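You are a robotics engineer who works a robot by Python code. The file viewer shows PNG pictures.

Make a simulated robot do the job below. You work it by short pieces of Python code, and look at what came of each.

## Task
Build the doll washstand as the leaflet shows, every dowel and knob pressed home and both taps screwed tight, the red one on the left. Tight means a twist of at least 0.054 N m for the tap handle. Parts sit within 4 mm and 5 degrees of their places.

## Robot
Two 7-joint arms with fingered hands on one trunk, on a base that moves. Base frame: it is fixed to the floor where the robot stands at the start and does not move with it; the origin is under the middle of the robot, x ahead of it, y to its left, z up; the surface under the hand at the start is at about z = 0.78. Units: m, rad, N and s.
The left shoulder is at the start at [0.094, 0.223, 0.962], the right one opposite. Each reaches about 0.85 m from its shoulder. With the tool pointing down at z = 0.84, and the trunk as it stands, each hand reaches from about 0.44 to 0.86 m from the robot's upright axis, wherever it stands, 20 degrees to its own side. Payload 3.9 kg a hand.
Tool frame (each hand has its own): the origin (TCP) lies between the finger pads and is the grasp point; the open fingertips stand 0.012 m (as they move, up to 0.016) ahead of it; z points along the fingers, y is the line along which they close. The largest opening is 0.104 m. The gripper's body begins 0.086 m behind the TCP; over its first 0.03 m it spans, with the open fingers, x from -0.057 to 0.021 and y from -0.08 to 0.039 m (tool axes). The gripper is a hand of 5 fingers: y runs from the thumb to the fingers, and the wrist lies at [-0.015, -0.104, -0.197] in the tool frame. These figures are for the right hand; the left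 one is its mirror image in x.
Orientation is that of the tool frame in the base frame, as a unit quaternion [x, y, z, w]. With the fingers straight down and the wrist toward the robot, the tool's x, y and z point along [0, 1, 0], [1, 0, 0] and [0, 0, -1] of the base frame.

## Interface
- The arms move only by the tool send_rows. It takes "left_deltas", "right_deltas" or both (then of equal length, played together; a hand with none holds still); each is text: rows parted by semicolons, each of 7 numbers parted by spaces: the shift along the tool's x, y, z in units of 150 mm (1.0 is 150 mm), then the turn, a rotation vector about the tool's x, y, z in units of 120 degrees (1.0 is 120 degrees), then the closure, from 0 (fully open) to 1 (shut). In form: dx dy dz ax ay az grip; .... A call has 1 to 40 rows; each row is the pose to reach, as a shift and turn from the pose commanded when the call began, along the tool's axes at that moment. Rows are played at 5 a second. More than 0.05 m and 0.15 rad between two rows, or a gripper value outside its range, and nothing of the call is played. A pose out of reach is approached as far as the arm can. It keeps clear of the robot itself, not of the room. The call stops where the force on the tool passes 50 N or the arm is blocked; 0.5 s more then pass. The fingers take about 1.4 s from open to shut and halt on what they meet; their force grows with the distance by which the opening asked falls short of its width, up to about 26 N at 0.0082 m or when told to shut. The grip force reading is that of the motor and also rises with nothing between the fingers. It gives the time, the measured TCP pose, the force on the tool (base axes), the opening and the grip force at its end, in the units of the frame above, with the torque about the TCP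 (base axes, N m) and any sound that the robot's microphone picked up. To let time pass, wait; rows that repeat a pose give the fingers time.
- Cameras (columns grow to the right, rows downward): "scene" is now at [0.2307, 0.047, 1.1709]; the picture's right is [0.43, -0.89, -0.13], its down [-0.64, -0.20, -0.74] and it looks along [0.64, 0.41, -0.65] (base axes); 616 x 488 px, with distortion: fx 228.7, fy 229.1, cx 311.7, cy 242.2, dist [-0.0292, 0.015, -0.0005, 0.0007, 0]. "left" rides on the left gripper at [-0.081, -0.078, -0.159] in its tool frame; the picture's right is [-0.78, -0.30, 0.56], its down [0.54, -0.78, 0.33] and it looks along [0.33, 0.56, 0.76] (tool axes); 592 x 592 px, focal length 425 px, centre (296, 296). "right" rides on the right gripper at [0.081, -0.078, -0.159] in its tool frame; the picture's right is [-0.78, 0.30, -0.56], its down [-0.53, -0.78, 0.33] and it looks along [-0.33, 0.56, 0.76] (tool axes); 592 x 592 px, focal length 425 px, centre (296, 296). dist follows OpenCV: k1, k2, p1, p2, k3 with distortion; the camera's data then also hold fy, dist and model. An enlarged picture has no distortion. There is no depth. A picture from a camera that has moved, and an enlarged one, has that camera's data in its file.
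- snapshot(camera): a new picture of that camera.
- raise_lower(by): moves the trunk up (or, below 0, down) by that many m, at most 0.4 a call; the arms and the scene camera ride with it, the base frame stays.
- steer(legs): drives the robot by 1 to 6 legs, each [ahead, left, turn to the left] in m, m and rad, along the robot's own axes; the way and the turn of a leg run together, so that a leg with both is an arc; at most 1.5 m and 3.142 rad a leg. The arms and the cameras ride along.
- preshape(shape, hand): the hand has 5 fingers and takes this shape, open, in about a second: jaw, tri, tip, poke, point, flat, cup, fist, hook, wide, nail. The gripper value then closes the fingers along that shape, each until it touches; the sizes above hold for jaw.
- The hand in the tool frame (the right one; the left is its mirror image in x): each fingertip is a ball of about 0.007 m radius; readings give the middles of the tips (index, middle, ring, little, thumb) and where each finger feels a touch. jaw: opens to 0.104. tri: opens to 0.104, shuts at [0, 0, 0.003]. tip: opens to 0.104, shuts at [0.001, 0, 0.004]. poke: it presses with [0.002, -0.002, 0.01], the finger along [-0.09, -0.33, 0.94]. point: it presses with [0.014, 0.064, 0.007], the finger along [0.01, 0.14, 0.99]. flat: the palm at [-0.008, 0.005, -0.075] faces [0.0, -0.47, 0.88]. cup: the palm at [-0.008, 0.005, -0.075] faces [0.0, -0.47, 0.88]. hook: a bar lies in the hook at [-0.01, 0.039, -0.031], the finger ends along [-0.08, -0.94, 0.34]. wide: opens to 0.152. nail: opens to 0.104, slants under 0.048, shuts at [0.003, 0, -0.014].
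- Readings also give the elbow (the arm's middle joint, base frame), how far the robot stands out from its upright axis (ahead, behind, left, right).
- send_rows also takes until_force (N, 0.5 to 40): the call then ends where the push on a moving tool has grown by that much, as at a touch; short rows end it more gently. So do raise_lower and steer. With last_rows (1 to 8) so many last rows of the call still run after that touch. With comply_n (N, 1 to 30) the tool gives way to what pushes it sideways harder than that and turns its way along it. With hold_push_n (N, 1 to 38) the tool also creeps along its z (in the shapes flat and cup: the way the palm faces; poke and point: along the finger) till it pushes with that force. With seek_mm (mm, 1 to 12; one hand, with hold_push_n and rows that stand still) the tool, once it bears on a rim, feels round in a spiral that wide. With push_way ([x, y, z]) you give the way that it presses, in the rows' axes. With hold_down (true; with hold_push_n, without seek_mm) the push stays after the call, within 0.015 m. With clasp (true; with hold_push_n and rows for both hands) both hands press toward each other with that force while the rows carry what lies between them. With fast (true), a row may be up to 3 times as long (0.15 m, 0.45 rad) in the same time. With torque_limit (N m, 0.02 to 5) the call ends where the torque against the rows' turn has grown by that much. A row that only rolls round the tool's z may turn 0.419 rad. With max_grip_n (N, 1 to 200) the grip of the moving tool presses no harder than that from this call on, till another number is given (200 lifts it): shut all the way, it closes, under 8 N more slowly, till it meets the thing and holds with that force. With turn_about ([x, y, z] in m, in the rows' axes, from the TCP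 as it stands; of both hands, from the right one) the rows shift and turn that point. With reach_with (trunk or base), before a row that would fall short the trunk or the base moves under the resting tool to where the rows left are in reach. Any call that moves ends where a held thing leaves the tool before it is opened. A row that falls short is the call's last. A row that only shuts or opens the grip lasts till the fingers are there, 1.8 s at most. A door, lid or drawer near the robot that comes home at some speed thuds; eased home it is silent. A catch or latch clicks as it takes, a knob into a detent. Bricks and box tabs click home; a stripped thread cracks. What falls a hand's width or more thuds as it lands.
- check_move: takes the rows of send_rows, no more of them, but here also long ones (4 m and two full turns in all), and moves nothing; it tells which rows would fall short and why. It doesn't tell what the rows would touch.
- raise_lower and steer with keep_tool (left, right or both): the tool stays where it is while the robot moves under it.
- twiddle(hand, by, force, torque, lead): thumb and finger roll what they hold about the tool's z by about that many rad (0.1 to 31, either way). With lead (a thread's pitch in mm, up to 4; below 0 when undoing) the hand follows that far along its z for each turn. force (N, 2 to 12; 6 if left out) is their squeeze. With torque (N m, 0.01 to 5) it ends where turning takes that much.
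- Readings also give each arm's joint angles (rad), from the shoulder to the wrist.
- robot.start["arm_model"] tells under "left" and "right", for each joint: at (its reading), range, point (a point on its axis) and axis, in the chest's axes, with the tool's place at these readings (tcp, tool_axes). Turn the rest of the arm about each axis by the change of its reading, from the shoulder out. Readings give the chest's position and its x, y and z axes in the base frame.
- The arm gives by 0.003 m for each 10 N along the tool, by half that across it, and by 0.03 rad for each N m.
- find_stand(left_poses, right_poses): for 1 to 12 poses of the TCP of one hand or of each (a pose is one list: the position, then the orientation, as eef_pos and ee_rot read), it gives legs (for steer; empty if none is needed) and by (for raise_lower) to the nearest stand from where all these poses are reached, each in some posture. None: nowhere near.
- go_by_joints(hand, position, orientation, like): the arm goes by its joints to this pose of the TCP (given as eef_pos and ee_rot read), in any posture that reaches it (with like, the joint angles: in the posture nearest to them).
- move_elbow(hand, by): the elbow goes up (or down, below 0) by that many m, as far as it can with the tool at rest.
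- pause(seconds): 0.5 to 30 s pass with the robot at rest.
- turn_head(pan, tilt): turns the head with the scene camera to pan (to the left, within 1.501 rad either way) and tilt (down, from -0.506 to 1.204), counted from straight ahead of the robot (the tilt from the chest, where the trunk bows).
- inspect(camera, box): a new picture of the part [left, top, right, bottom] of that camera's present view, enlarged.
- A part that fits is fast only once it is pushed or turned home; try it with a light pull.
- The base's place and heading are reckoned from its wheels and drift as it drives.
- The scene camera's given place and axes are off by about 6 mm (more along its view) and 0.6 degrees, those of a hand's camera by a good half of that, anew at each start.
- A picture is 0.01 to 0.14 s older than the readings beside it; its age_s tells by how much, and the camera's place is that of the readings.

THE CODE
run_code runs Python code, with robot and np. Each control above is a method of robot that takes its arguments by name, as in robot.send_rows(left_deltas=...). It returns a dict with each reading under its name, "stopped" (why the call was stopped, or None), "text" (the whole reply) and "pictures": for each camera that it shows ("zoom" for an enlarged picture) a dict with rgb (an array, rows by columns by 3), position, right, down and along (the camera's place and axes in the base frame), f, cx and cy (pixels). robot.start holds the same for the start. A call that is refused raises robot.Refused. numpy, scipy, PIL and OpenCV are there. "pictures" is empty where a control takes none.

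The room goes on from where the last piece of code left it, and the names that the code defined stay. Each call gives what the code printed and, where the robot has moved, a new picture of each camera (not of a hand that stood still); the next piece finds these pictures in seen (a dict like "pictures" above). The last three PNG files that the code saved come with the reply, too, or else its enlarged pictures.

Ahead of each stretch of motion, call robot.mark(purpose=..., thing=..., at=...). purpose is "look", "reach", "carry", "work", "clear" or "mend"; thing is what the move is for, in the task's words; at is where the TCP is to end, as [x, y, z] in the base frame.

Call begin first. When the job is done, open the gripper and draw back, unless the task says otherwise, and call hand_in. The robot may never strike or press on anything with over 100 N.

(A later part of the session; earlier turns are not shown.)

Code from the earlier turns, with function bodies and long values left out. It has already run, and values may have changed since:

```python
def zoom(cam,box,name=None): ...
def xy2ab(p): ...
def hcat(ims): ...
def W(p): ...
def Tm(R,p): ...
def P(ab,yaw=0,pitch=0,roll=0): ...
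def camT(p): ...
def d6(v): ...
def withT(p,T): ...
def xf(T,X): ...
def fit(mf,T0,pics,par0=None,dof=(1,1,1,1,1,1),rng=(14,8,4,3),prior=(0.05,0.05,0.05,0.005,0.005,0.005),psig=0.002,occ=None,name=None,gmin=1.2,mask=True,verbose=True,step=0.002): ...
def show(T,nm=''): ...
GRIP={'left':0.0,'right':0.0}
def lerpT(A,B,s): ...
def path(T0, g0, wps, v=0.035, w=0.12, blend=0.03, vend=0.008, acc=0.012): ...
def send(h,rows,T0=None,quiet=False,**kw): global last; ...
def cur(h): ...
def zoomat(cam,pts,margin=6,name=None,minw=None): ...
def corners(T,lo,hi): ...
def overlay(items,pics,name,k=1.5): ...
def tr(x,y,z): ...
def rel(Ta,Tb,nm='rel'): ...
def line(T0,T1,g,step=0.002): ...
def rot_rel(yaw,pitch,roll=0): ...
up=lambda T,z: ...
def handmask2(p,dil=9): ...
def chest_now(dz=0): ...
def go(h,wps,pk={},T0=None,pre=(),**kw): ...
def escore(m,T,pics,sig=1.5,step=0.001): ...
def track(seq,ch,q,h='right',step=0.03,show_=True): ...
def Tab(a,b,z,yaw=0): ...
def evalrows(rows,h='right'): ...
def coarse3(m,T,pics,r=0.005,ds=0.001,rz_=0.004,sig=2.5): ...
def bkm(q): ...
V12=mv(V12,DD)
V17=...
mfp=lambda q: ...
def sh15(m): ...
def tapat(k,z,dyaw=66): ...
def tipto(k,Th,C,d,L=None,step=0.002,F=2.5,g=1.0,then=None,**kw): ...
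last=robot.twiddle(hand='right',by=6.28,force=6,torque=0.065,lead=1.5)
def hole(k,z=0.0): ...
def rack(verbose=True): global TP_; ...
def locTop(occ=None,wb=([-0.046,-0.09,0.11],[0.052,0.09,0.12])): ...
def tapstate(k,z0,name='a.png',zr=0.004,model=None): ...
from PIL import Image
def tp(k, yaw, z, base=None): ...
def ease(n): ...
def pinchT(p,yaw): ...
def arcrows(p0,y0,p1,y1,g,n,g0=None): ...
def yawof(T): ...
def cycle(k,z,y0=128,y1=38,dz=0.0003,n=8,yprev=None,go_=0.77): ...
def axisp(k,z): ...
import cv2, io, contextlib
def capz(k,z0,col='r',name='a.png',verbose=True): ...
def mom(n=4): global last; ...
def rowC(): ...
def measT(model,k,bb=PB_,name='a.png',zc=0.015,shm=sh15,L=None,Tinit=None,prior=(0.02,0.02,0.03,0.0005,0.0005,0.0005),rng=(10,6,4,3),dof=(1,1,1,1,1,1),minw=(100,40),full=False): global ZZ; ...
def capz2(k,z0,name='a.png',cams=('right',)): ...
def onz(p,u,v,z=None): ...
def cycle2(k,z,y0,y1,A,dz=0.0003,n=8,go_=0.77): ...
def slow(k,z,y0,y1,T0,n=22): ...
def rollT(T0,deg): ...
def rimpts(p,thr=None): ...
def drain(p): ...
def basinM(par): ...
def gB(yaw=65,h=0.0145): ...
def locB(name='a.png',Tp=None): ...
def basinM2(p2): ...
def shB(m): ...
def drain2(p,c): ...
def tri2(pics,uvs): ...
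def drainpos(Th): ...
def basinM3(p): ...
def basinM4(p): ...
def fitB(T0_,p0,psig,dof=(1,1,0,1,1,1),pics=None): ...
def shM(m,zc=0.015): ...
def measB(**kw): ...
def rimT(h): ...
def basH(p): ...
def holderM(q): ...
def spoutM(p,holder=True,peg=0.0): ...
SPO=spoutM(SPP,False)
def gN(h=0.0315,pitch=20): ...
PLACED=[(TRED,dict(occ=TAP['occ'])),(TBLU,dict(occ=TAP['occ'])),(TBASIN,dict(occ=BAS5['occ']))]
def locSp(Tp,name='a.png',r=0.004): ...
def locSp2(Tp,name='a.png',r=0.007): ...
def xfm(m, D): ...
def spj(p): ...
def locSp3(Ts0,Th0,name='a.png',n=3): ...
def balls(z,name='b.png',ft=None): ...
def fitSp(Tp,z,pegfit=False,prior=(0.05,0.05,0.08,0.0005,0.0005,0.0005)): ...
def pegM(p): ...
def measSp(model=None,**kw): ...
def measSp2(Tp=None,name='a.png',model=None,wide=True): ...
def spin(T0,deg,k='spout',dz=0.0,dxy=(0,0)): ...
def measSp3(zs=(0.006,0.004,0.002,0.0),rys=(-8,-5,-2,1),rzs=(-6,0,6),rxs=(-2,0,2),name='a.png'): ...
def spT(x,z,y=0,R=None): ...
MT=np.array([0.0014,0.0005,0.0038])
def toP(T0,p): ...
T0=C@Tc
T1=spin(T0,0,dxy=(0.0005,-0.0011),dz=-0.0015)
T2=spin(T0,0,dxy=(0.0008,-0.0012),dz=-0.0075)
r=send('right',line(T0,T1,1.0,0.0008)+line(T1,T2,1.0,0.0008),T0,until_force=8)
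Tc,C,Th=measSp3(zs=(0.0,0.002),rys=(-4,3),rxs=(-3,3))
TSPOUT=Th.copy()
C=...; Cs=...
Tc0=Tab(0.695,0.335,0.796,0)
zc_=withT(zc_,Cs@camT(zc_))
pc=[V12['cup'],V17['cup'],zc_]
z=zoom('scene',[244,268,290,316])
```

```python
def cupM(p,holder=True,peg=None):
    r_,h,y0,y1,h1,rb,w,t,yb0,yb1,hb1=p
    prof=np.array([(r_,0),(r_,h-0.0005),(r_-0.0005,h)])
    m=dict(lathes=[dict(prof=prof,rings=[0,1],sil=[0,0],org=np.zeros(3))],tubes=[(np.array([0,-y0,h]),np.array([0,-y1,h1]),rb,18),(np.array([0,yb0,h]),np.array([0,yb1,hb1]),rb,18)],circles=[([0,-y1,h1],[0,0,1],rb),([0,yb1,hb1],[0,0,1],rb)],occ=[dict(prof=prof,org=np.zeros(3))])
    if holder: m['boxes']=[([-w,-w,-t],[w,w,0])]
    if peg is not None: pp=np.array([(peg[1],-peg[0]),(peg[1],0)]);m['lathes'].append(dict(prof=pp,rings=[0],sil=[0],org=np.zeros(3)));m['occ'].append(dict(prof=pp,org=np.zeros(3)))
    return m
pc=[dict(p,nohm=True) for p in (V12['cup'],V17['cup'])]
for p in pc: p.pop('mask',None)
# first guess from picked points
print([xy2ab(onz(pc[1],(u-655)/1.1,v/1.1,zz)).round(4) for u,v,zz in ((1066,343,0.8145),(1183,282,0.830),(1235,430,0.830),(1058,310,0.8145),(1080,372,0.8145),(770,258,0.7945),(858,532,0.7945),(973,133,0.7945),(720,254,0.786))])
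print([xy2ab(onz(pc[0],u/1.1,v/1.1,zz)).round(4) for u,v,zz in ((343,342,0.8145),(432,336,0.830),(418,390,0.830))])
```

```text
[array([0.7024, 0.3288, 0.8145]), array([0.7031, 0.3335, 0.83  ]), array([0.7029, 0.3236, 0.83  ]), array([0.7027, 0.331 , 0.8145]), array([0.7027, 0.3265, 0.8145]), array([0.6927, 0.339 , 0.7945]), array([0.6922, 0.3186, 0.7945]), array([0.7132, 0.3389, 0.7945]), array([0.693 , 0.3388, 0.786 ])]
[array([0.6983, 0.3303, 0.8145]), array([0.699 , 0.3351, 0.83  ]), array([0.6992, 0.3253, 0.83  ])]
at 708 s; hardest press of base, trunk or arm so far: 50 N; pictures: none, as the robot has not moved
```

```python
cp=np.array([0.0075,0.02,0.0022,0.005,0.0355,0.001,0.0103,0.0085,0.0022,0.005,0.0355])
TCp=Tab(0.7026,0.3288,0.7945,-0.8);Tv=[coarse3(cupM(cp),TCp,[p],r=0.005,ds=0.0005,rz_=0) for p in pc]
for it in range(3):
    pv=[]
    for i,p in enumerate(pc):
        Tv[i],_=fit(cupM(cp),Tv[i],[p],dof=(0,0,0,1,1,0),rng=(10,6,3),step=0.0007,gmin=0.8,verbose=False,mask=False,prior=(1,1,1,0.0005,0.0005,0.001))
        pv.append(withT(p,TCp@np.linalg.inv(Tv[i])@camT(p)))
    T_,cp=fit(cupM,TCp,pv,par0=cp,dof=(0,0,1,0,0,0),rng=(16,8,4) if it<1 else (6,3),step=0.0007,gmin=0.8,psig=0.002,mask=False)
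    TCp=T_;Tv=[t@np.linalg.inv(Tm(t[:3,:3],[0,0,0]))@Tm(T_[:3,:3],[0,0,0]) for t in Tv]
for t in Tv: show(t)
overlay([(TCp,cupM(cp))],pv,'a.png',k=1.4)
CPH=cupM(cp);CPO=cupM(cp,False)
Tn=coarse3(CPH,Tv[1]@tr(-0.004,0,0),[handmask2(zc_,5)],r=0.008,ds=0.0005,rz_=0);show(Tn,'now');overlay([(Tn,CPH)],[zc_],'b.png',k=1.3)
ch=chest_now();q=np.array(last['right_joint angles'])
for yaw in (90,75,60):
    w,_,o=track([('up',P([0.50,0.49,1.0],88,8)),('mid',P([0.60,0.41,0.97],yaw)),('hover',P([0.699,0.329,0.85],yaw)),('grasp',P([0.699,0.329,0.812],yaw)),('lift',P([0.69,0.34,0.88],yaw)),('over',P([0.58,0.55,0.985],yaw)),('place',P([0.485,0.575,0.934],yaw))],ch,q,show_=False)
    print(yaw,round(w,2),[(nm,round(float(m[0]),2),int(m[1]),round(float(sv),3)) for nm,m,ez,sv in o[1:]])
```

```text
coarse [-3.5  1.5  0. ]
coarse [-0. -0.  0.]
fit n [405, 413] med [0.49, 0.68] moved [ 0.   0.  -2.7  0.  -0.   0. ] sd [0.   0.   1.46 0.   0.   0.  ] par [ 7.65 19.54  2.28  5.16 35.41  1.19 10.4   8.2   2.05  4.82 35.41]
fit n [396, 410] med [0.42, 0.69] moved [ 0.   0.   0.3 -0.   0.  -0. ] sd [0.   0.   1.69 0.   0.   0.  ] par [ 7.66 19.53  2.27  5.15 35.42  1.19 10.4   8.21  2.05  4.83 35.39]
fit n [397, 410] med [0.41, 0.68] moved [ 0.   0.  -0.1 -0.  -0.   0. ] sd [0.   0.   1.69 0.   0.   0.  ] par [ 7.67 19.54  2.27  5.14 35.42  1.19 10.4   8.22  2.06  4.83 35.39]
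 ab [0.6996 0.3303 0.7945] rpy [ 0.    0.   -0.94]
 ab [0.703  0.3287 0.7945] rpy [ 0.    0.   -0.94]
coarse [-1.5  1.   0. ]
now ab [0.6975 0.3298 0.7945] rpy [ 0.    0.   -0.94]
90 -1.44 [('mid', 0.71, 4, 0.09), ('hover', 0.28, 4, 0.006), ('grasp', 0.03, 4, 0.006), ('lift', -0.27, 4, 0.015), ('over', -1.08, 4, 0.06), ('place', -1.44, 4, 0.125)]
75 0.41 [('mid', 0.68, 4, 0.089), ('hover', 0.49, 5, 0.049), ('grasp', 0.41, 4, 0.032), ('lift', 0.47, 5, 0.047), ('over', 0.62, 5, 0.071), ('place', 0.68, 3, 0.068)]
60 0.54 [('mid', 0.66, 4, 0.081), ('hover', 0.63, 5, 0.063), ('grasp', 0.54, 5, 0.058), ('lift', 0.6, 5, 0.062), ('over', 0.77, 3, 0.067), ('place', 0.66, 4, 0.078)]
at 708 s; hardest press of base, trunk or arm so far: 50 N; pictures: a.png, b.png
```

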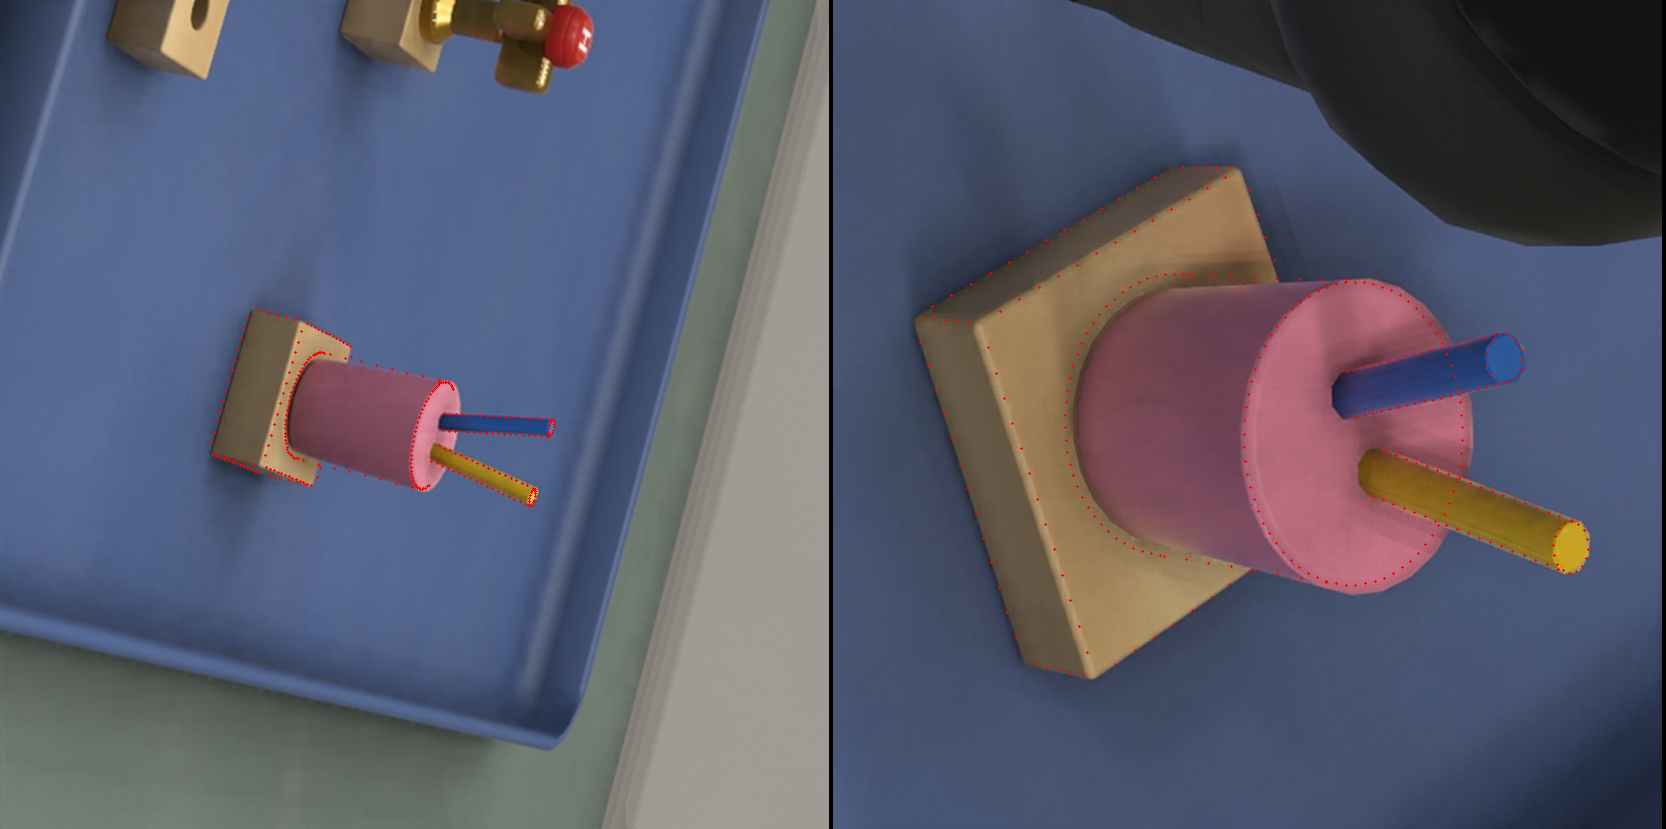

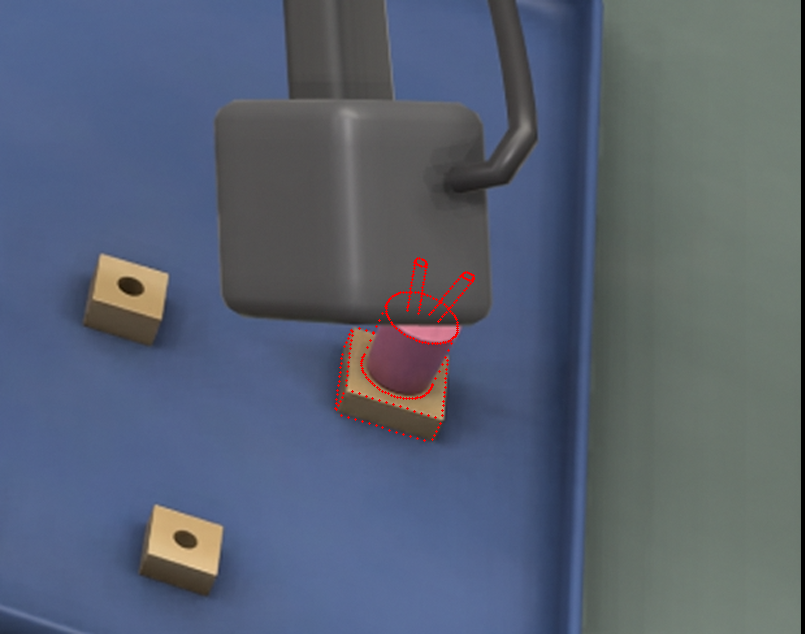

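```python
def cupM(p,holder=True,peg=None):
    r_,h,y0,y1,h1,rb,w,t,r0=p
    prof=np.array([(r0,0),(r_,h-0.0005),(r_-0.0005,h)])
    m=dict(lathes=[dict(prof=prof,rings=[0,1],sil=[0,0],org=np.zeros(3))],tubes=[(np.array([0,-y0,h]),np.array([0,-y1,h1]),rb,18),(np.array([0,y0,h]),np.array([0,y1,h1]),rb,18)],circles=[([0,-y1,h1],[0,0,1],rb),([0,y1,h1],[0,0,1],rb)],occ=[dict(prof=prof,org=np.zeros(3))])
    if holder: m['boxes']=[([-w,-w,-t],[w,w,0])]
    if peg is not None: pp=np.array([(peg[1],-peg[0]),(peg[1],0)]);m['lathes'].append(dict(prof=pp,rings=[0],sil=[0],org=np.zeros(3)));m['occ'].append(dict(prof=pp,org=np.zeros(3)))
    return m
cp=np.array([0.0079,0.02,0.0022,0.005,0.0358,0.0012,0.0104,0.0088,0.007])
for it in range(3):
    pv=[]
    for i,p in enumerate(pc):
        Tv[i],_=fit(cupM(cp),Tv[i],[p],dof=(0,0,0,1,1,0),rng=(10,6,3),step=0.0007,gmin=0.8,verbose=False,mask=False,prior=(1,1,1,0.0005,0.0005,0.001))
        pv.append(withT(p,TCp@np.linalg.inv(Tv[i])@camT(p)))
    T_,cp=fit(cupM,TCp,pv,par0=cp,dof=(0,0,1,0,0,0),rng=(10,6,3),step=0.0007,gmin=0.8,psig=0.002,mask=False)
    TCp=T_;Tv=[t@np.linalg.inv(Tm(t[:3,:3],[0,0,0]))@Tm(T_[:3,:3],[0,0,0]) for t in Tv]
overlay([(TCp,cupM(cp))],pv,'b.png',k=1.2)
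CPH=cupM(cp);CPO=cupM(cp,False);TCp=Tab(0.698,0.3295,0.7945,0.0)
CT=np.array([0.0004,0,0.0036]);CB_=([-0.012,-0.012,-0.009],[0.012,0.012,0.037])
def gC(yaw=68,h=0.0135): R=rot_rel(yaw,0);return Tm(R,np.array([0,0,h])-R@CT)
T0=cur('right');Th_=up(TCp@gC(),0.024)
wps=[(up(T0,0.018),1.0,0.015),(P([0.60,0.415,0.965],74,3),0.8,0.04),(up(Th_,0.045),0.68,0.035),(Th_,0.68,0.015)]
rows=path(T0,1.0,wps);print(len(rows),evalrows(rows))
for T_,g in rows[::2]: print(xy2ab(T_[:3,3]),round(yawof(T_)),round(g,2))
robot.mark(purpose='reach',thing='cup',at=[float(v) for v in (TCp@gC())[:3,3]])
r=go('right',wps,T0=T0);print(r['right_fingertips'])
def locC(Tp,name='a.png',r=0.005):
    z=handmask2(zoomat('right',corners(Tp,*CB_),minw=100),15)
    T=coarse3(CPH,Tp,[z],r=r,ds=0.0005,rz_=0)
    T,_=fit(CPH,T,[z],dof=(0,0,1,1,1,1),rng=(10,6,3),step=0.0006,gmin=0.8,prior=(1,1,0.02,0.002,0.002,0.001));show(T,'cup');overlay([(T,CPH)],[z],name,k=1.3)
    print('pinch point',(xf(np.linalg.inv(T)@cur('right'),CT[None])*1000).round(2));return T
T=locC(TCp)
```

```text
fit n [405, 417] med [0.42, 0.81] moved [ 0.   0.   0.8 -0.   0.   0. ] sd [0.   0.   2.14 0.   0.   0.  ] par [ 7.96 20.14  2.22  4.94 35.63  1.2  10.43  8.03  6.96]
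fit n [405, 414] med [0.29, 0.71] moved [ 0.   0.  -0.3 -0.  -0.  -0. ] sd [0.   0.   1.86 0.   0.   0.  ] par [ 7.99 20.01  2.19  4.93 35.62  1.22 10.42  7.94  6.94]
fit n [405, 414] med [0.3, 0.58] moved [ 0.   0.  -0.3 -0.   0.  -0. ] sd [0.   0.   1.68 0.   0.   0.  ] par [ 7.99 20.04  2.18  4.93 35.65  1.22 10.43  7.88  6.92]
14 (np.float64(0.5119445645144136), np.float64(1.1449593151017947), np.float64(0.15662516831384465), array([ 1.1505,  1.0583, -1.5399,  0.7299,  2.3504, -0.8449, -1.2253]))
[0.4992 0.4924 0.9834] 89 1.0
[0.5283 0.4701 0.9823] 85 0.94
[0.5859 0.4257 0.9679] 76 0.83
[0.6315 0.3876 0.938 ] 72 0.76
[0.6735 0.351  0.902 ] 70 0.71
[0.6964 0.3311 0.8747] 68 0.68
[0.6984 0.3294 0.8478] 68 0.68
elbow z 1.21 1.21 1.21 1.20 1.18 1.17 1.15 1.14 | least margin 0.51 j5
t 711.7 stopped: None base [-0.1534, 0.4119, 0.927]
right pos [0.5964, 0.4899, 0.8354] ab [0.6991 0.3271 0.8354] q [0.069, 0.998, -0.002, 0.001] F [0.5, 0.5, -0.8] M [-0.03, -0.01, 0.0] open 0.033 gf 0.0 j [1.136, 1.07, -1.501, 0.745, 2.313, -0.85, -1.206]
  > right joints allow a turn about the tool's z of: [0.349, -0.175]
  > hardest press of base, trunk or arm so far: 50 N
  > stops so far: 1
   rows 14 err mm [ 2.3 -1.8 -0.5] mrad [ 5. -3.  3.]
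elbow [0.4008 0.1531 1.1432]
[[-0.0002, 0.0225, 0.0037], [-0.0091, -0.003, -0.0468], [-0.0249, -0.0073, -0.056], [-0.0362, -0.0077, -0.0623], [-0.0003, -0.0248, 0.0031]]
coarse [ 3.  -0.5  0. ]
fit n [449] med [0.48] moved [ 0.   0.  -7.   0.2 -0.  -0.5] sd [0.   0.   1.51 0.07 0.03 0.14] par []
cup ab [0.7012 0.329  0.794 ] rpy [ 0.   0.  -0.4]
pinch point [[-0.88 -1.34 37.44]]
at 712 s; hardest press of base, trunk or arm so far: 50 N; pictures: scene, right, b.png, a.png
```

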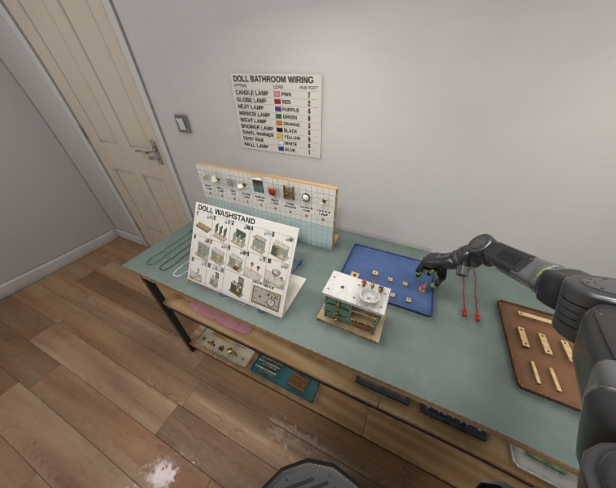

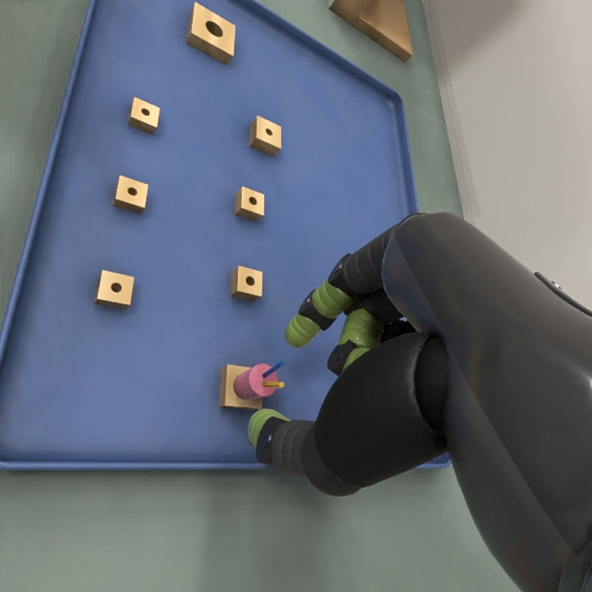

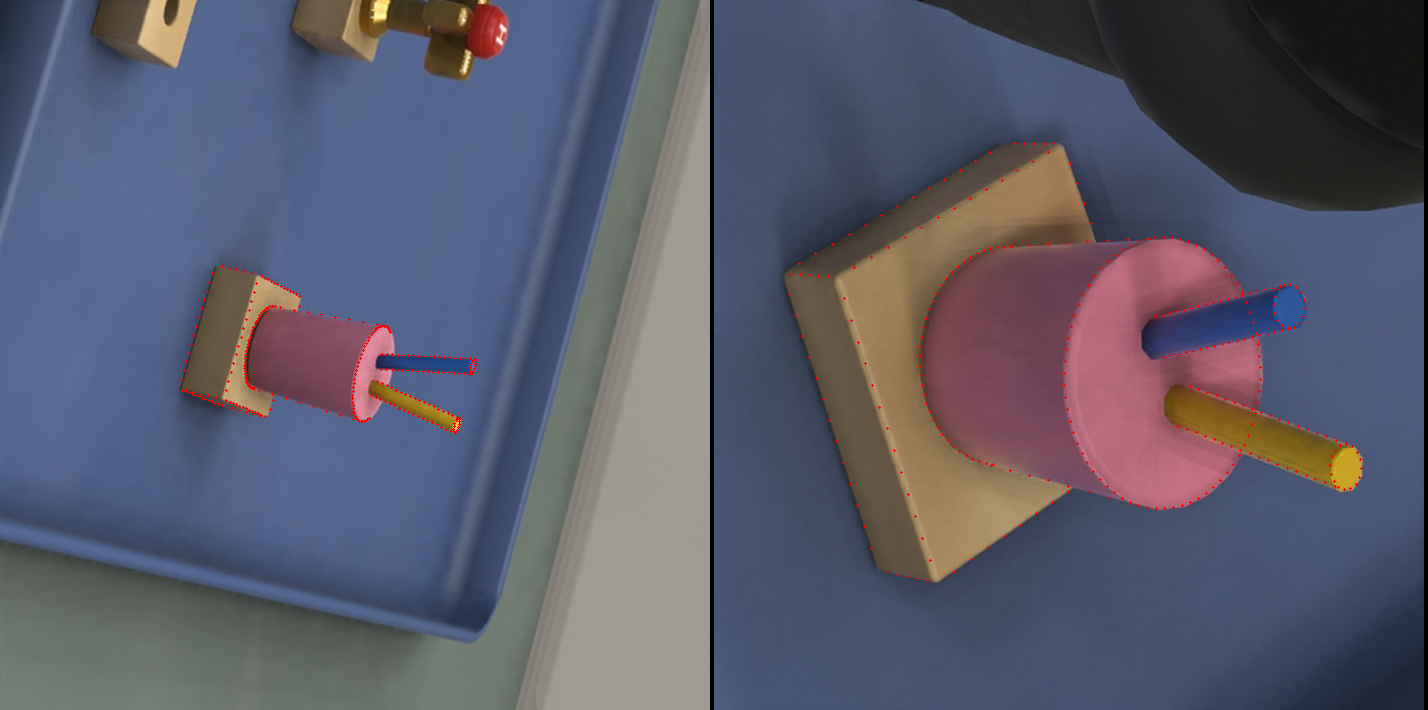

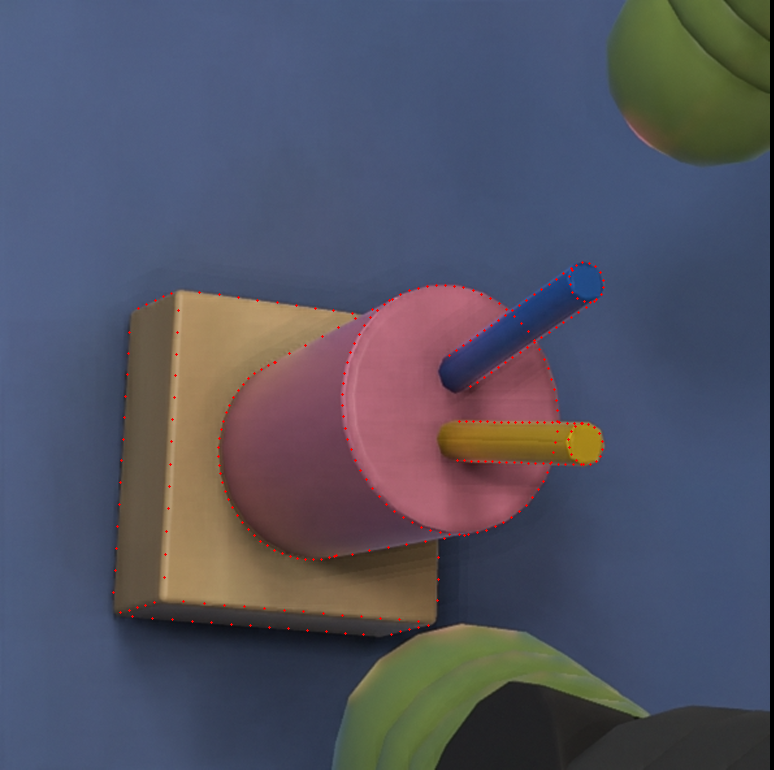

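```python
T0=cur('right');T1=T@gC(68,0.014)
Tm1=up(T1,0.013)
r=send('right',line(T0,Tm1,0.69,0.004)+line(Tm1,T1,0.72,0.004),T0,until_force=2.5);print(r['right_fingertips'])
T=locC(T,r=0.003)
```

```text
t 713.5 stopped: None base [-0.1534, 0.4119, 0.927]
right pos [0.5978, 0.4927, 0.8113] ab [0.7011 0.3295 0.8113] q [0.068, 0.998, 0.0, -0.003] F [0.2, 0.7, -0.3] M [0.0, -0.01, 0.01] open 0.0311 gf 0.1 j [1.075, 1.012, -1.457, 0.646, 2.353, -0.859, -1.279]
  > right joints allow a turn about the tool's z of: [0.349, -0.175]
  > hardest press of base, trunk or arm so far: 50 N
  > stops so far: 1
[[0.0006, 0.0217, 0.0041], [-0.009, -0.0035, -0.0474], [-0.0248, -0.0067, -0.0556], [-0.0362, -0.0077, -0.0623], [-0.0002, -0.0222, 0.0028]]
coarse [-2. -1.  0.]
fit n [424] med [0.48] moved [ 0.   0.   0.6  0.8  0.4 -1.1] sd [0.   0.   1.72 0.07 0.03 0.13] par []
cup ab [0.7    0.3284 0.793 ] rpy [ 0.    0.   -0.36]
pinch point [[-0.73  0.27 14.09]]
at 714 s; hardest press of base, trunk or arm so far: 50 N; pictures: scene, right, a.png
```

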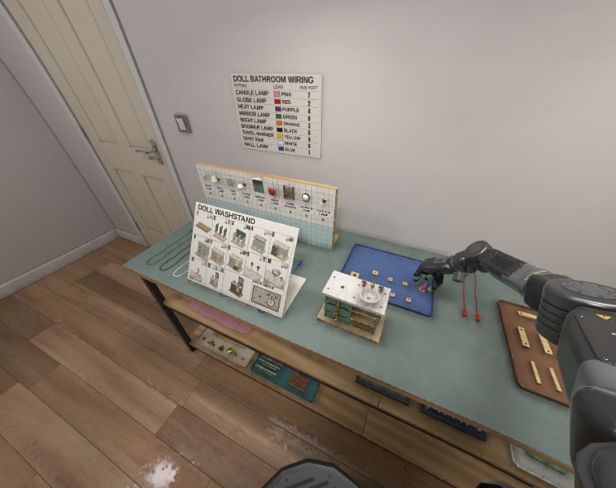

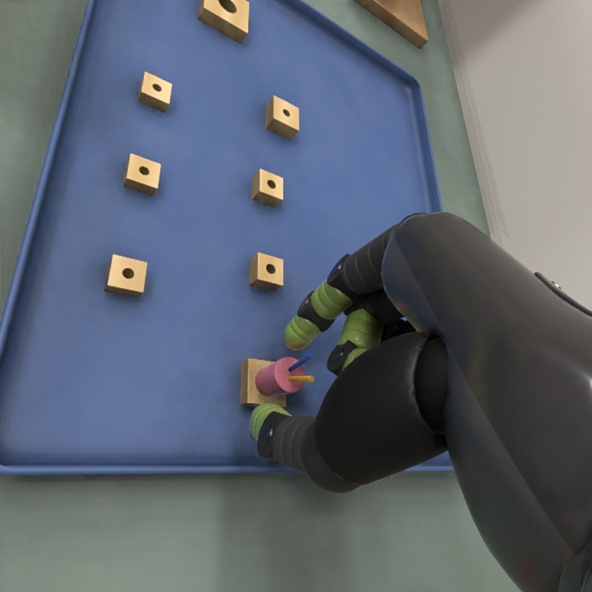

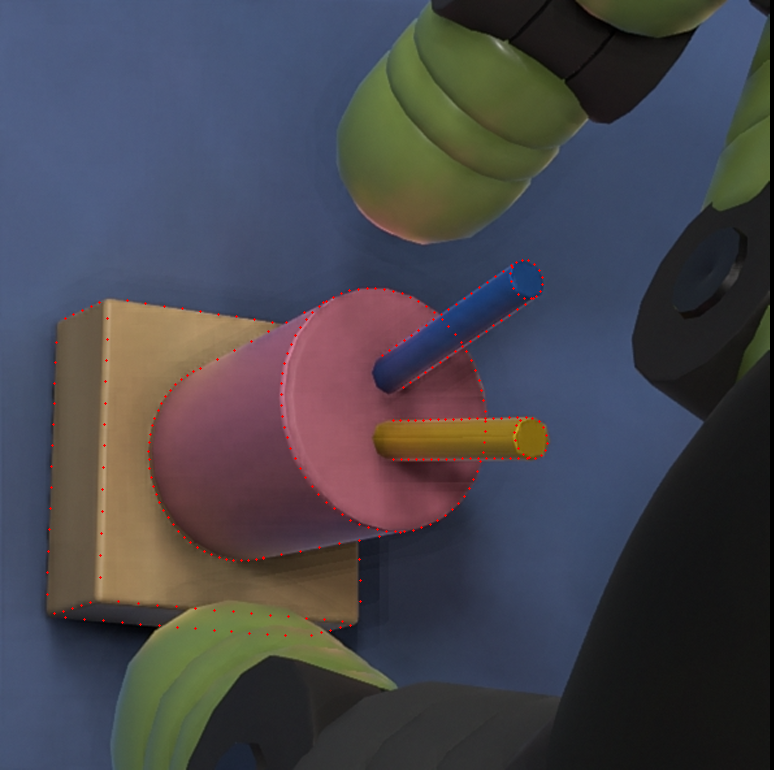

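```python
T0=cur('right');T1=T0.copy();T1[:3,3]+=T[:3,:3]@np.array([0.0008,-0.0003,0.0]);GC=0.9
r=send('right',[(T1,.78),(T1,GC),(T1,GC)],T0,max_grip_n=6);print(r['right_fingertips'])
assert 0.007<r['right_opening']<0.018 and not r['stopped']
Tc=cur('right');G0=np.linalg.inv(Tc)@locC(T,r=0.0015,name='b.png')
robot.mark(purpose='carry',thing='cup',at=[float(v) for v in (hole('cup',0)@np.linalg.inv(G0))[:3,3]])
T2=up(T1,0.009);T3=up(T1,0.035)
r=send('right',line(T1,T2,GC,0.003)+line(T2,T3,GC,0.009),T1);print(r['right_fingertips'])
Tc=cur('right');z=handmask2(zoomat('right',corners(Tc@G0,*CB_),minw=100),15)
m=shM(CPO,0.014);base=Tc@G0@tr(0,0,0.014)
best=max((escore(m,base@d6([rx,ry,rz,dx,dy,0]),[z],2.5),rx,ry,rz,dx,dy) for rx in np.radians([-4,-2,0,2,4]) for ry in np.radians([-4,-2,0,2,4]) for rz in np.radians([-8,-4,0,4,8]) for dx in (-0.0006,0,0.0006) for dy in (-0.0006,0,0.0006))
Tt,_=fit(m,base@d6(list(best[1:])+[0]),[z],rng=(8,5,3),step=0.0006,gmin=0.8,prior=(0.05,0.05,0.08,0.0003,0.0003,0.0001));rel(base,Tt,'in hand');Tt=Tt@tr(0,0,-0.014)
def pegM(p):
    pp=np.array([(p[1],-p[0]),(p[1],0)]);return dict(lathes=[dict(prof=pp,rings=[0],sil=[0,0],org=np.zeros(3))],occ=CPO['occ']+[dict(prof=pp,org=np.zeros(3))])
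overlay([(Tt,CPO),(Tt,pegM([0.005,0.005]))],[z],'a.png',k=1.4)
```

```text
t 715.5 stopped: None base [-0.1534, 0.4119, 0.927]
right pos [0.5981, 0.4929, 0.8108] ab [0.7015 0.3296 0.8108] q [0.068, 0.998, 0.0, -0.003] F [0.5, 0.0, 0.2] M [0.0, 0.01, -0.04] open 0.0121 gf 5.7 j [1.073, 1.007, -1.456, 0.639, 2.354, -0.862, -1.285]
  > left_mean force: [0.08, 0.09, -0.08]
  > right_mean force: [0.05, 0.0, -0.32]
  > right_touch: [[-0.0002, 0.0079, 0.0041], -, -, -, [0.0006, -0.0072, 0.0017]]
  > right joints allow a turn about the tool's z of: [0.349, -0.175]
  > hardest press of base, trunk or arm so far: 50 N
  > stops so far: 1
[[0.0008, 0.0114, 0.0043], [-0.0082, -0.0028, -0.0532], [-0.0253, -0.0062, -0.0616], [-0.0357, -0.0074, -0.0664], [-0.0002, -0.0132, 0.0025]]
coarse [0.  0.5 0. ]
fit n [361] med [0.7] moved [  0.    0.  -22.5  -0.9  -0.3   2. ] sd [0.   0.   2.36 0.09 0.04 0.16] par []
cup ab [0.6991 0.3286 0.795 ] rpy [ 0.    0.   -1.65]
pinch point [[ 0.56  0.25 11.58]]
t 717.2 stopped: None base [-0.1534, 0.4119, 0.927]
right pos [0.5967, 0.4906, 0.8461] ab [0.6995 0.3277 0.8461] q [0.068, 0.998, 0.0, -0.003] F [0.4, -0.7, 0.6] M [-0.01, 0.02, -0.02] open 0.0112 gf 3.3 j [1.159, 1.082, -1.518, 0.759, 2.318, -0.859, -1.196]
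  > right_touch: [[0.0005, 0.0075, 0.0041], -, -, -, [0.0006, -0.0073, 0.0038]]
  > right joints allow a turn about the tool's z of: [0.349, -0.175]
  > hardest press of base, trunk or arm so far: 50 N
  > stops so far: 1
[[-0.0001, 0.013, 0.004], [-0.0082, -0.0039, -0.0539], [-0.0246, -0.0063, -0.0612], [-0.0357, -0.0074, -0.0664], [-0.0001, -0.0132, 0.003]]
fit n [195] med [0.36] moved [  8.2 -27.5  52.8   0.7   0.2  -0.5] sd [1.31 1.87 6.29 0.16 0.09 0.25] par []
in hand mm [ 0.05  0.11 -0.5 ] deg [ 0.47  0.41 -0.98]
at 717 s; hardest press of base, trunk or arm so far: 50 N; pictures: scene, right, b.png, a.png
```

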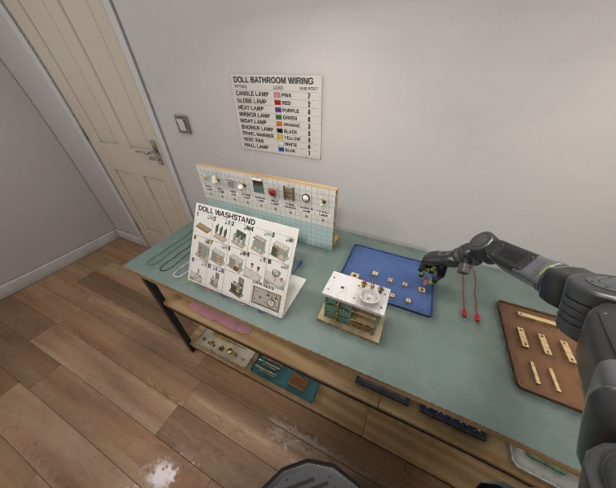

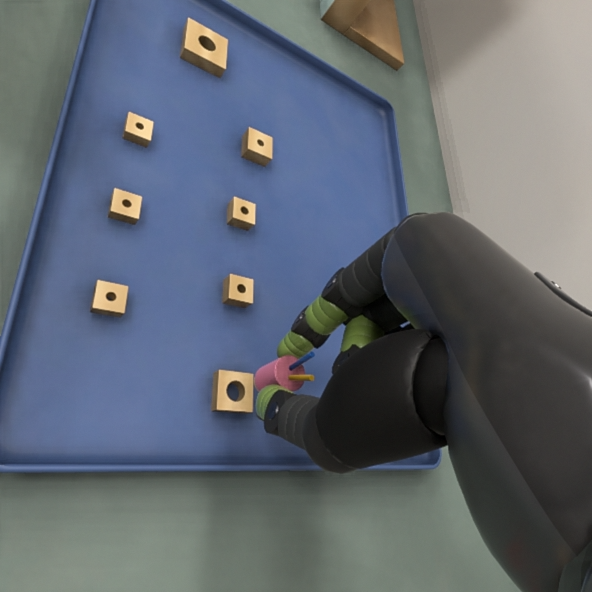

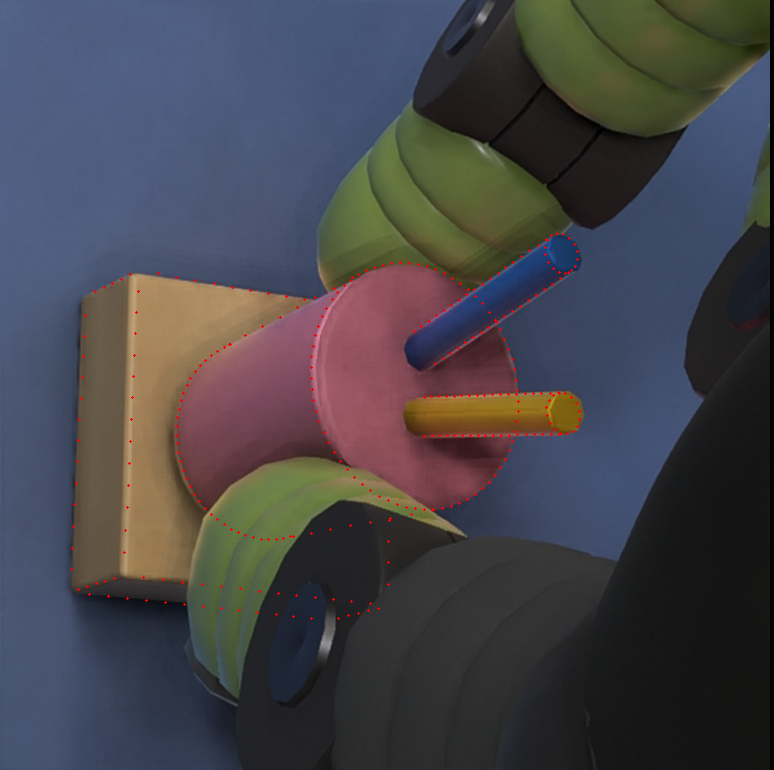

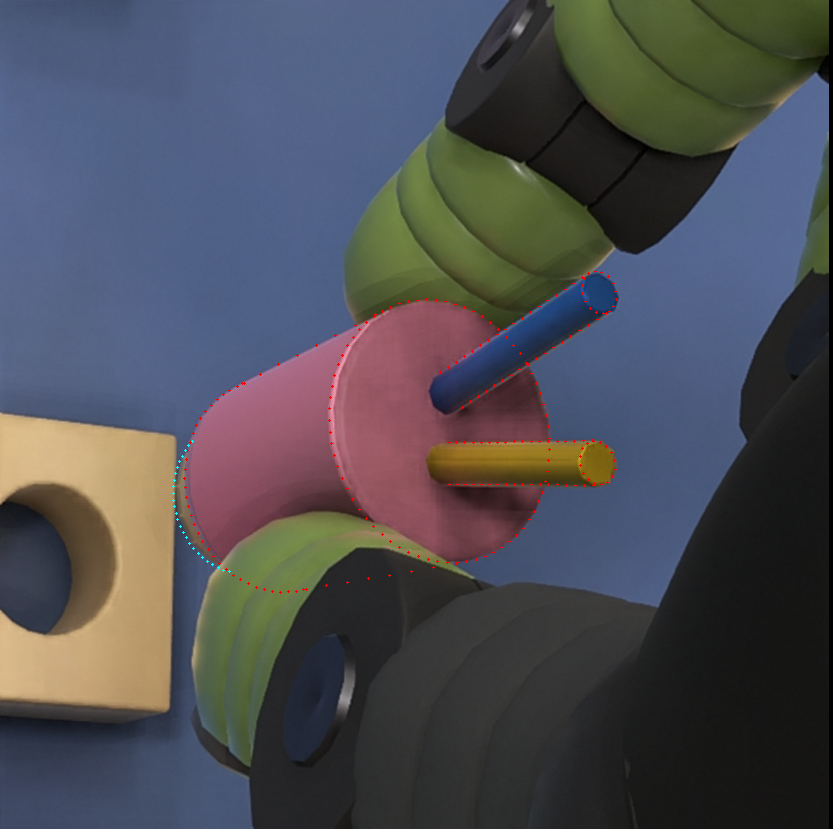

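```python
Gp=np.linalg.inv(Tc)@Tt;Gi=np.linalg.inv(Gp);CPG=cupM(cp,False,(0.005,0.005));GC=0.94
Tend=hole('cup',0.013)@Gi;T0=cur('right');show(Tend,'end');print(yawof(Tend))
m1=lerpT(T0,Tend,0.4);m1[:3,3]=W([0.635,0.45,0.955]);m2=lerpT(T0,Tend,0.8);m2[:3,3]=W([0.565,0.572,0.985]);m3=up(Tend,0.025)
wps=[(m1,GC,0.04),(m2,GC,0.04),(m3,GC,0.03),(Tend,GC,0.012)]
rows=path(T0,GC,wps);print(len(rows),evalrows(rows))
for T_,g in rows[::1]: print(xy2ab(xf(T_@Gp,np.array([[0,0,-0.005]]))[0]),'thumb joint to spout top',round(np.linalg.norm(xf(T_,np.array([[0,-0.035,-0.02]]))[0]-xf(TSPOUT,np.array([[-0.005,0,0.046]]))[0]),3))
GRIP['right']=GC
r=go('right',wps,T0=T0);print(r['right_fingertips'])
def measC(**kw): return measT(CPG,'cup',bb=([-0.012,-0.012,-0.008],[0.012,0.012,0.037]),shm=lambda m:shM(m,0.014),zc=0.014,L=0.005,prior=(0.03,0.03,0.06,0.001,0.001,0.001),rng=(10,6,4,3),**kw)
Tc,C,Th=measC()
```

```text
end ab [0.4863 0.575  0.9448] rpy [-179.7     0.14  159.12]
69.11567217513107
15 (np.float64(0.582109932211015), np.float64(1.1552187118004853), np.float64(0.15940600278624795), array([ 1.6086,  1.0022, -1.8473,  1.8092,  1.2616, -0.7181,  0.426 ]))
[0.6937 0.337  0.8327] thumb joint to spout top 0.273
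[0.6848 0.3539 0.8479] thumb joint to spout top 0.251
[0.6719 0.3783 0.8698] thumb joint to spout top 0.219
[0.6578 0.4049 0.8938] thumb joint to spout top 0.187
[0.6437 0.4316 0.9177] thumb joint to spout top 0.157
[0.6279 0.4606 0.9356] thumb joint to spout top 0.129
[0.6095 0.4928 0.9448] thumb joint to spout top 0.1
[0.5908 0.5254 0.9529] thumb joint to spout top 0.08
[0.5716 0.5564 0.9602] thumb joint to spout top 0.073
[0.5497 0.5706 0.9608] thumb joint to spout top 0.068
[0.5225 0.5736 0.9563] thumb joint to spout top 0.059
[0.4981 0.5745 0.951 ] thumb joint to spout top 0.06
[0.4871 0.575  0.9452] thumb joint to spout top 0.063
[0.4854 0.575  0.935 ] thumb joint to spout top 0.06
[0.4854 0.575  0.9241] thumb joint to spout top 0.059
elbow z 1.16 1.18 1.20 1.21 1.22 1.23 1.23 1.22 1.22 | least margin 0.58 j5
t 720.7 stopped: None base [-0.1534, 0.4119, 0.927]
right pos [0.3285, 0.6792, 0.9457] ab [0.4863 0.5768 0.9457] q [0.061, 0.998, -0.002, -0.001] F [0.1, 0.1, 0.4] M [-0.01, 0.0, 0.04] open 0.0112 gf 6.5 j [1.567, 1.007, -1.808, 1.808, 1.244, -0.724, 0.429]
  > right_touch: [[0.0003, 0.008, 0.0038], -, -, -, [0.0009, -0.007, 0.003]]
  > right joints allow a turn about the tool's z of: [2.793, -2.967]
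  > hardest press of base, trunk or arm so far: 50 N
  > stops so far: 1
   rows 15 err mm [-1.6  2.4  1. ] mrad [-2.  4.  9.]
elbow [0.4163 0.1841 1.2152]
[[0.001, 0.0139, 0.0048], [-0.0081, -0.0027, -0.0579], [-0.0255, -0.0051, -0.0652], [-0.0367, -0.0064, -0.0691], [-0.0001, -0.0132, 0.003]]
base mm [-0.02  0.    0.  ] deg [ 0.    0.   -0.24]
top on base mm [-0.27 -0.68  0.  ] deg [ 0.    0.   -0.15]
fit n [332] med [0.08] moved [ 1.  -1.1 -1.3  0.2 -0.3  0.6] sd [1.79 1.62 0.78 0.24 0.2  0.16] par []
fit n [281] med [0.05] moved [ 0.  -0.9  0.6 -0.4 -0.1  0.6] sd [1.22 1.25 1.04 0.26 0.14 0.2 ] par []
fit n [218, 250] med [0.57, 0.46] moved [-4.6 -2.9 -0.3  0.8  0.4 -0.7] sd [1.16 1.64 7.97 0.1  0.04 0.15] par []
vs pred mm [ 0.82  0.33 -0.71] deg [-0.26 -0.16 -0.02]
vs hole mm [ 1.51  3.36 12.59] deg [-0.14  0.05 -0.44]
axis lean x,y deg [0.05 0.14] peg tip [1.5  3.35 7.59]
at 721 s; hardest press of base, trunk or arm so far: 50 N; pictures: scene, right, a.png
```

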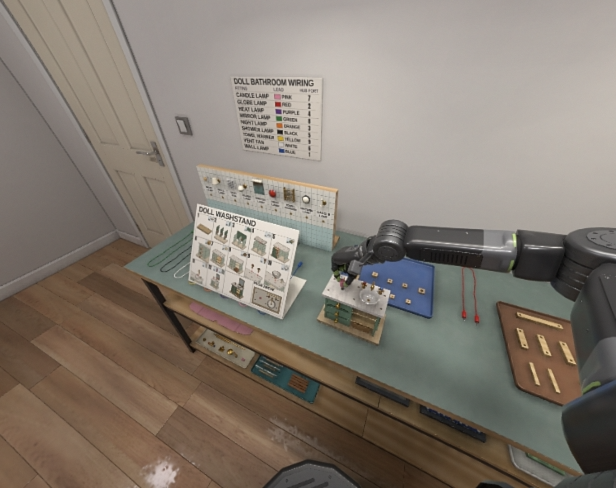

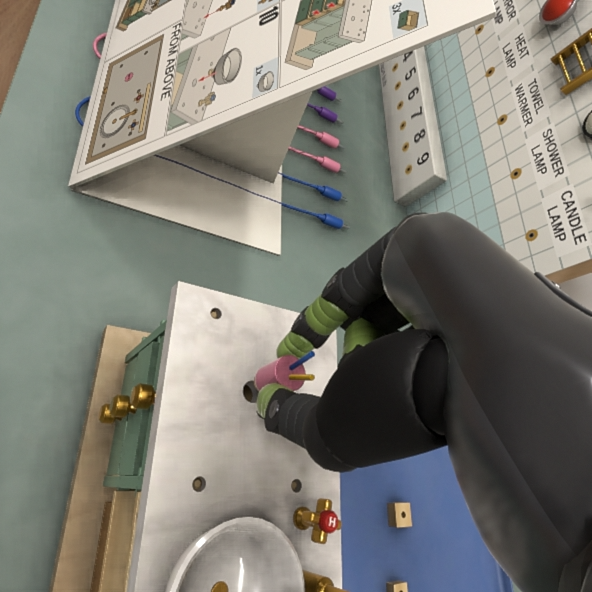

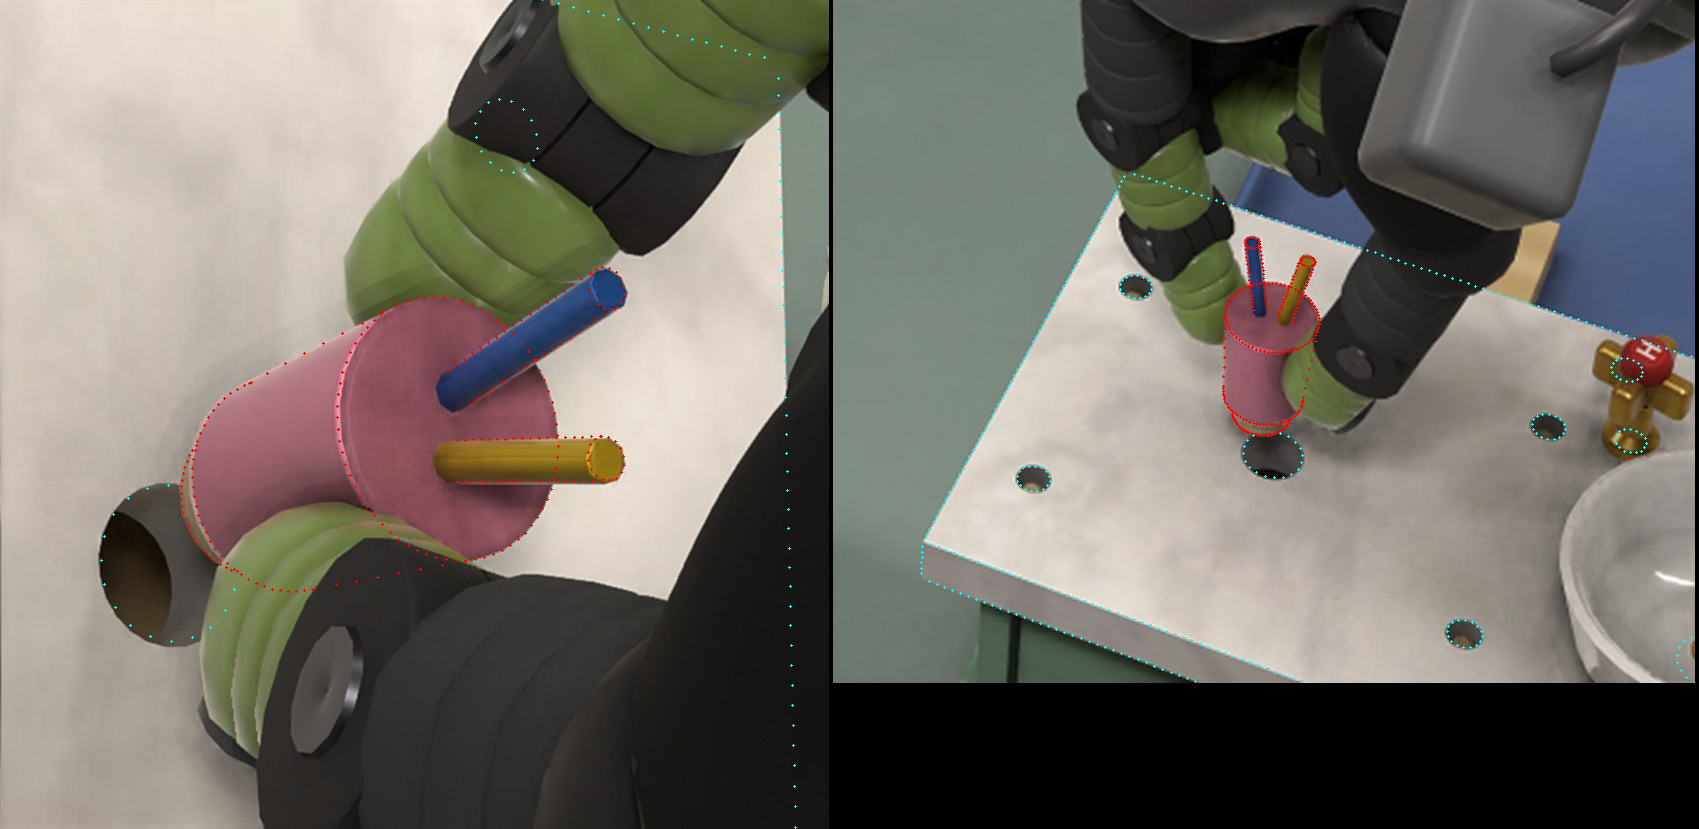

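```python
Gp=np.linalg.inv(C@Tc)@Th
r=tipto('cup',Th,C,0.0016,L=0.005,g=GC)
Tc,C,Th=measC();Gp=np.linalg.inv(C@Tc)@Th
```

```text
t 722.5 stopped: None base [-0.1534, 0.4119, 0.927]
right pos [0.3283, 0.6765, 0.9394] ab [0.4855 0.5742 0.9394] q [0.061, 0.998, -0.002, -0.001] F [0.6, 0.3, 0.1] M [0.0, 0.0, -0.03] open 0.0112 gf 6.2 j [1.555, 1.016, -1.812, 1.813, 1.229, -0.712, 0.435]
  > right_touch: [[-0.0002, 0.0086, 0.0038], -, -, -, [0.0013, -0.007, 0.0038]]
  > right joints allow a turn about the tool's z of: [2.793, -2.967]
  > hardest press of base, trunk or arm so far: 50 N
  > stops so far: 1
base mm [-0.04  0.    0.  ] deg [ 0.    0.   -0.24]
top on base mm [-0.29 -0.67  0.  ] deg [ 0.    0.   -0.15]
fit n [328] med [0.08] moved [ 0.5 -0.2  0.4  0.1  0.3 -0.9] sd [1.53 1.33 0.68 0.2  0.17 0.14] par []
fit n [301] med [0.06] moved [-0.1 -0.9  0.4 -0.3 -0.1  0.6] sd [1.22 1.24 1.03 0.27 0.14 0.2 ] par []
fit n [222, 248] med [0.56, 0.46] moved [ 4.3 10.1  7.6  0.5  0.3 -0.8] sd [1.2  1.52 7.62 0.1  0.04 0.15] par []
vs pred mm [ 0.34  0.34 -0.8 ] deg [0.25 0.58 0.43]
vs hole mm [1.   0.09 6.04] deg [0.14 0.61 0.  ]
axis lean x,y deg [ 0.61 -0.14] peg tip [0.94 0.1  1.04]
at 723 s; hardest press of base, trunk or arm so far: 50 N; pictures: scene, right, a.png
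```

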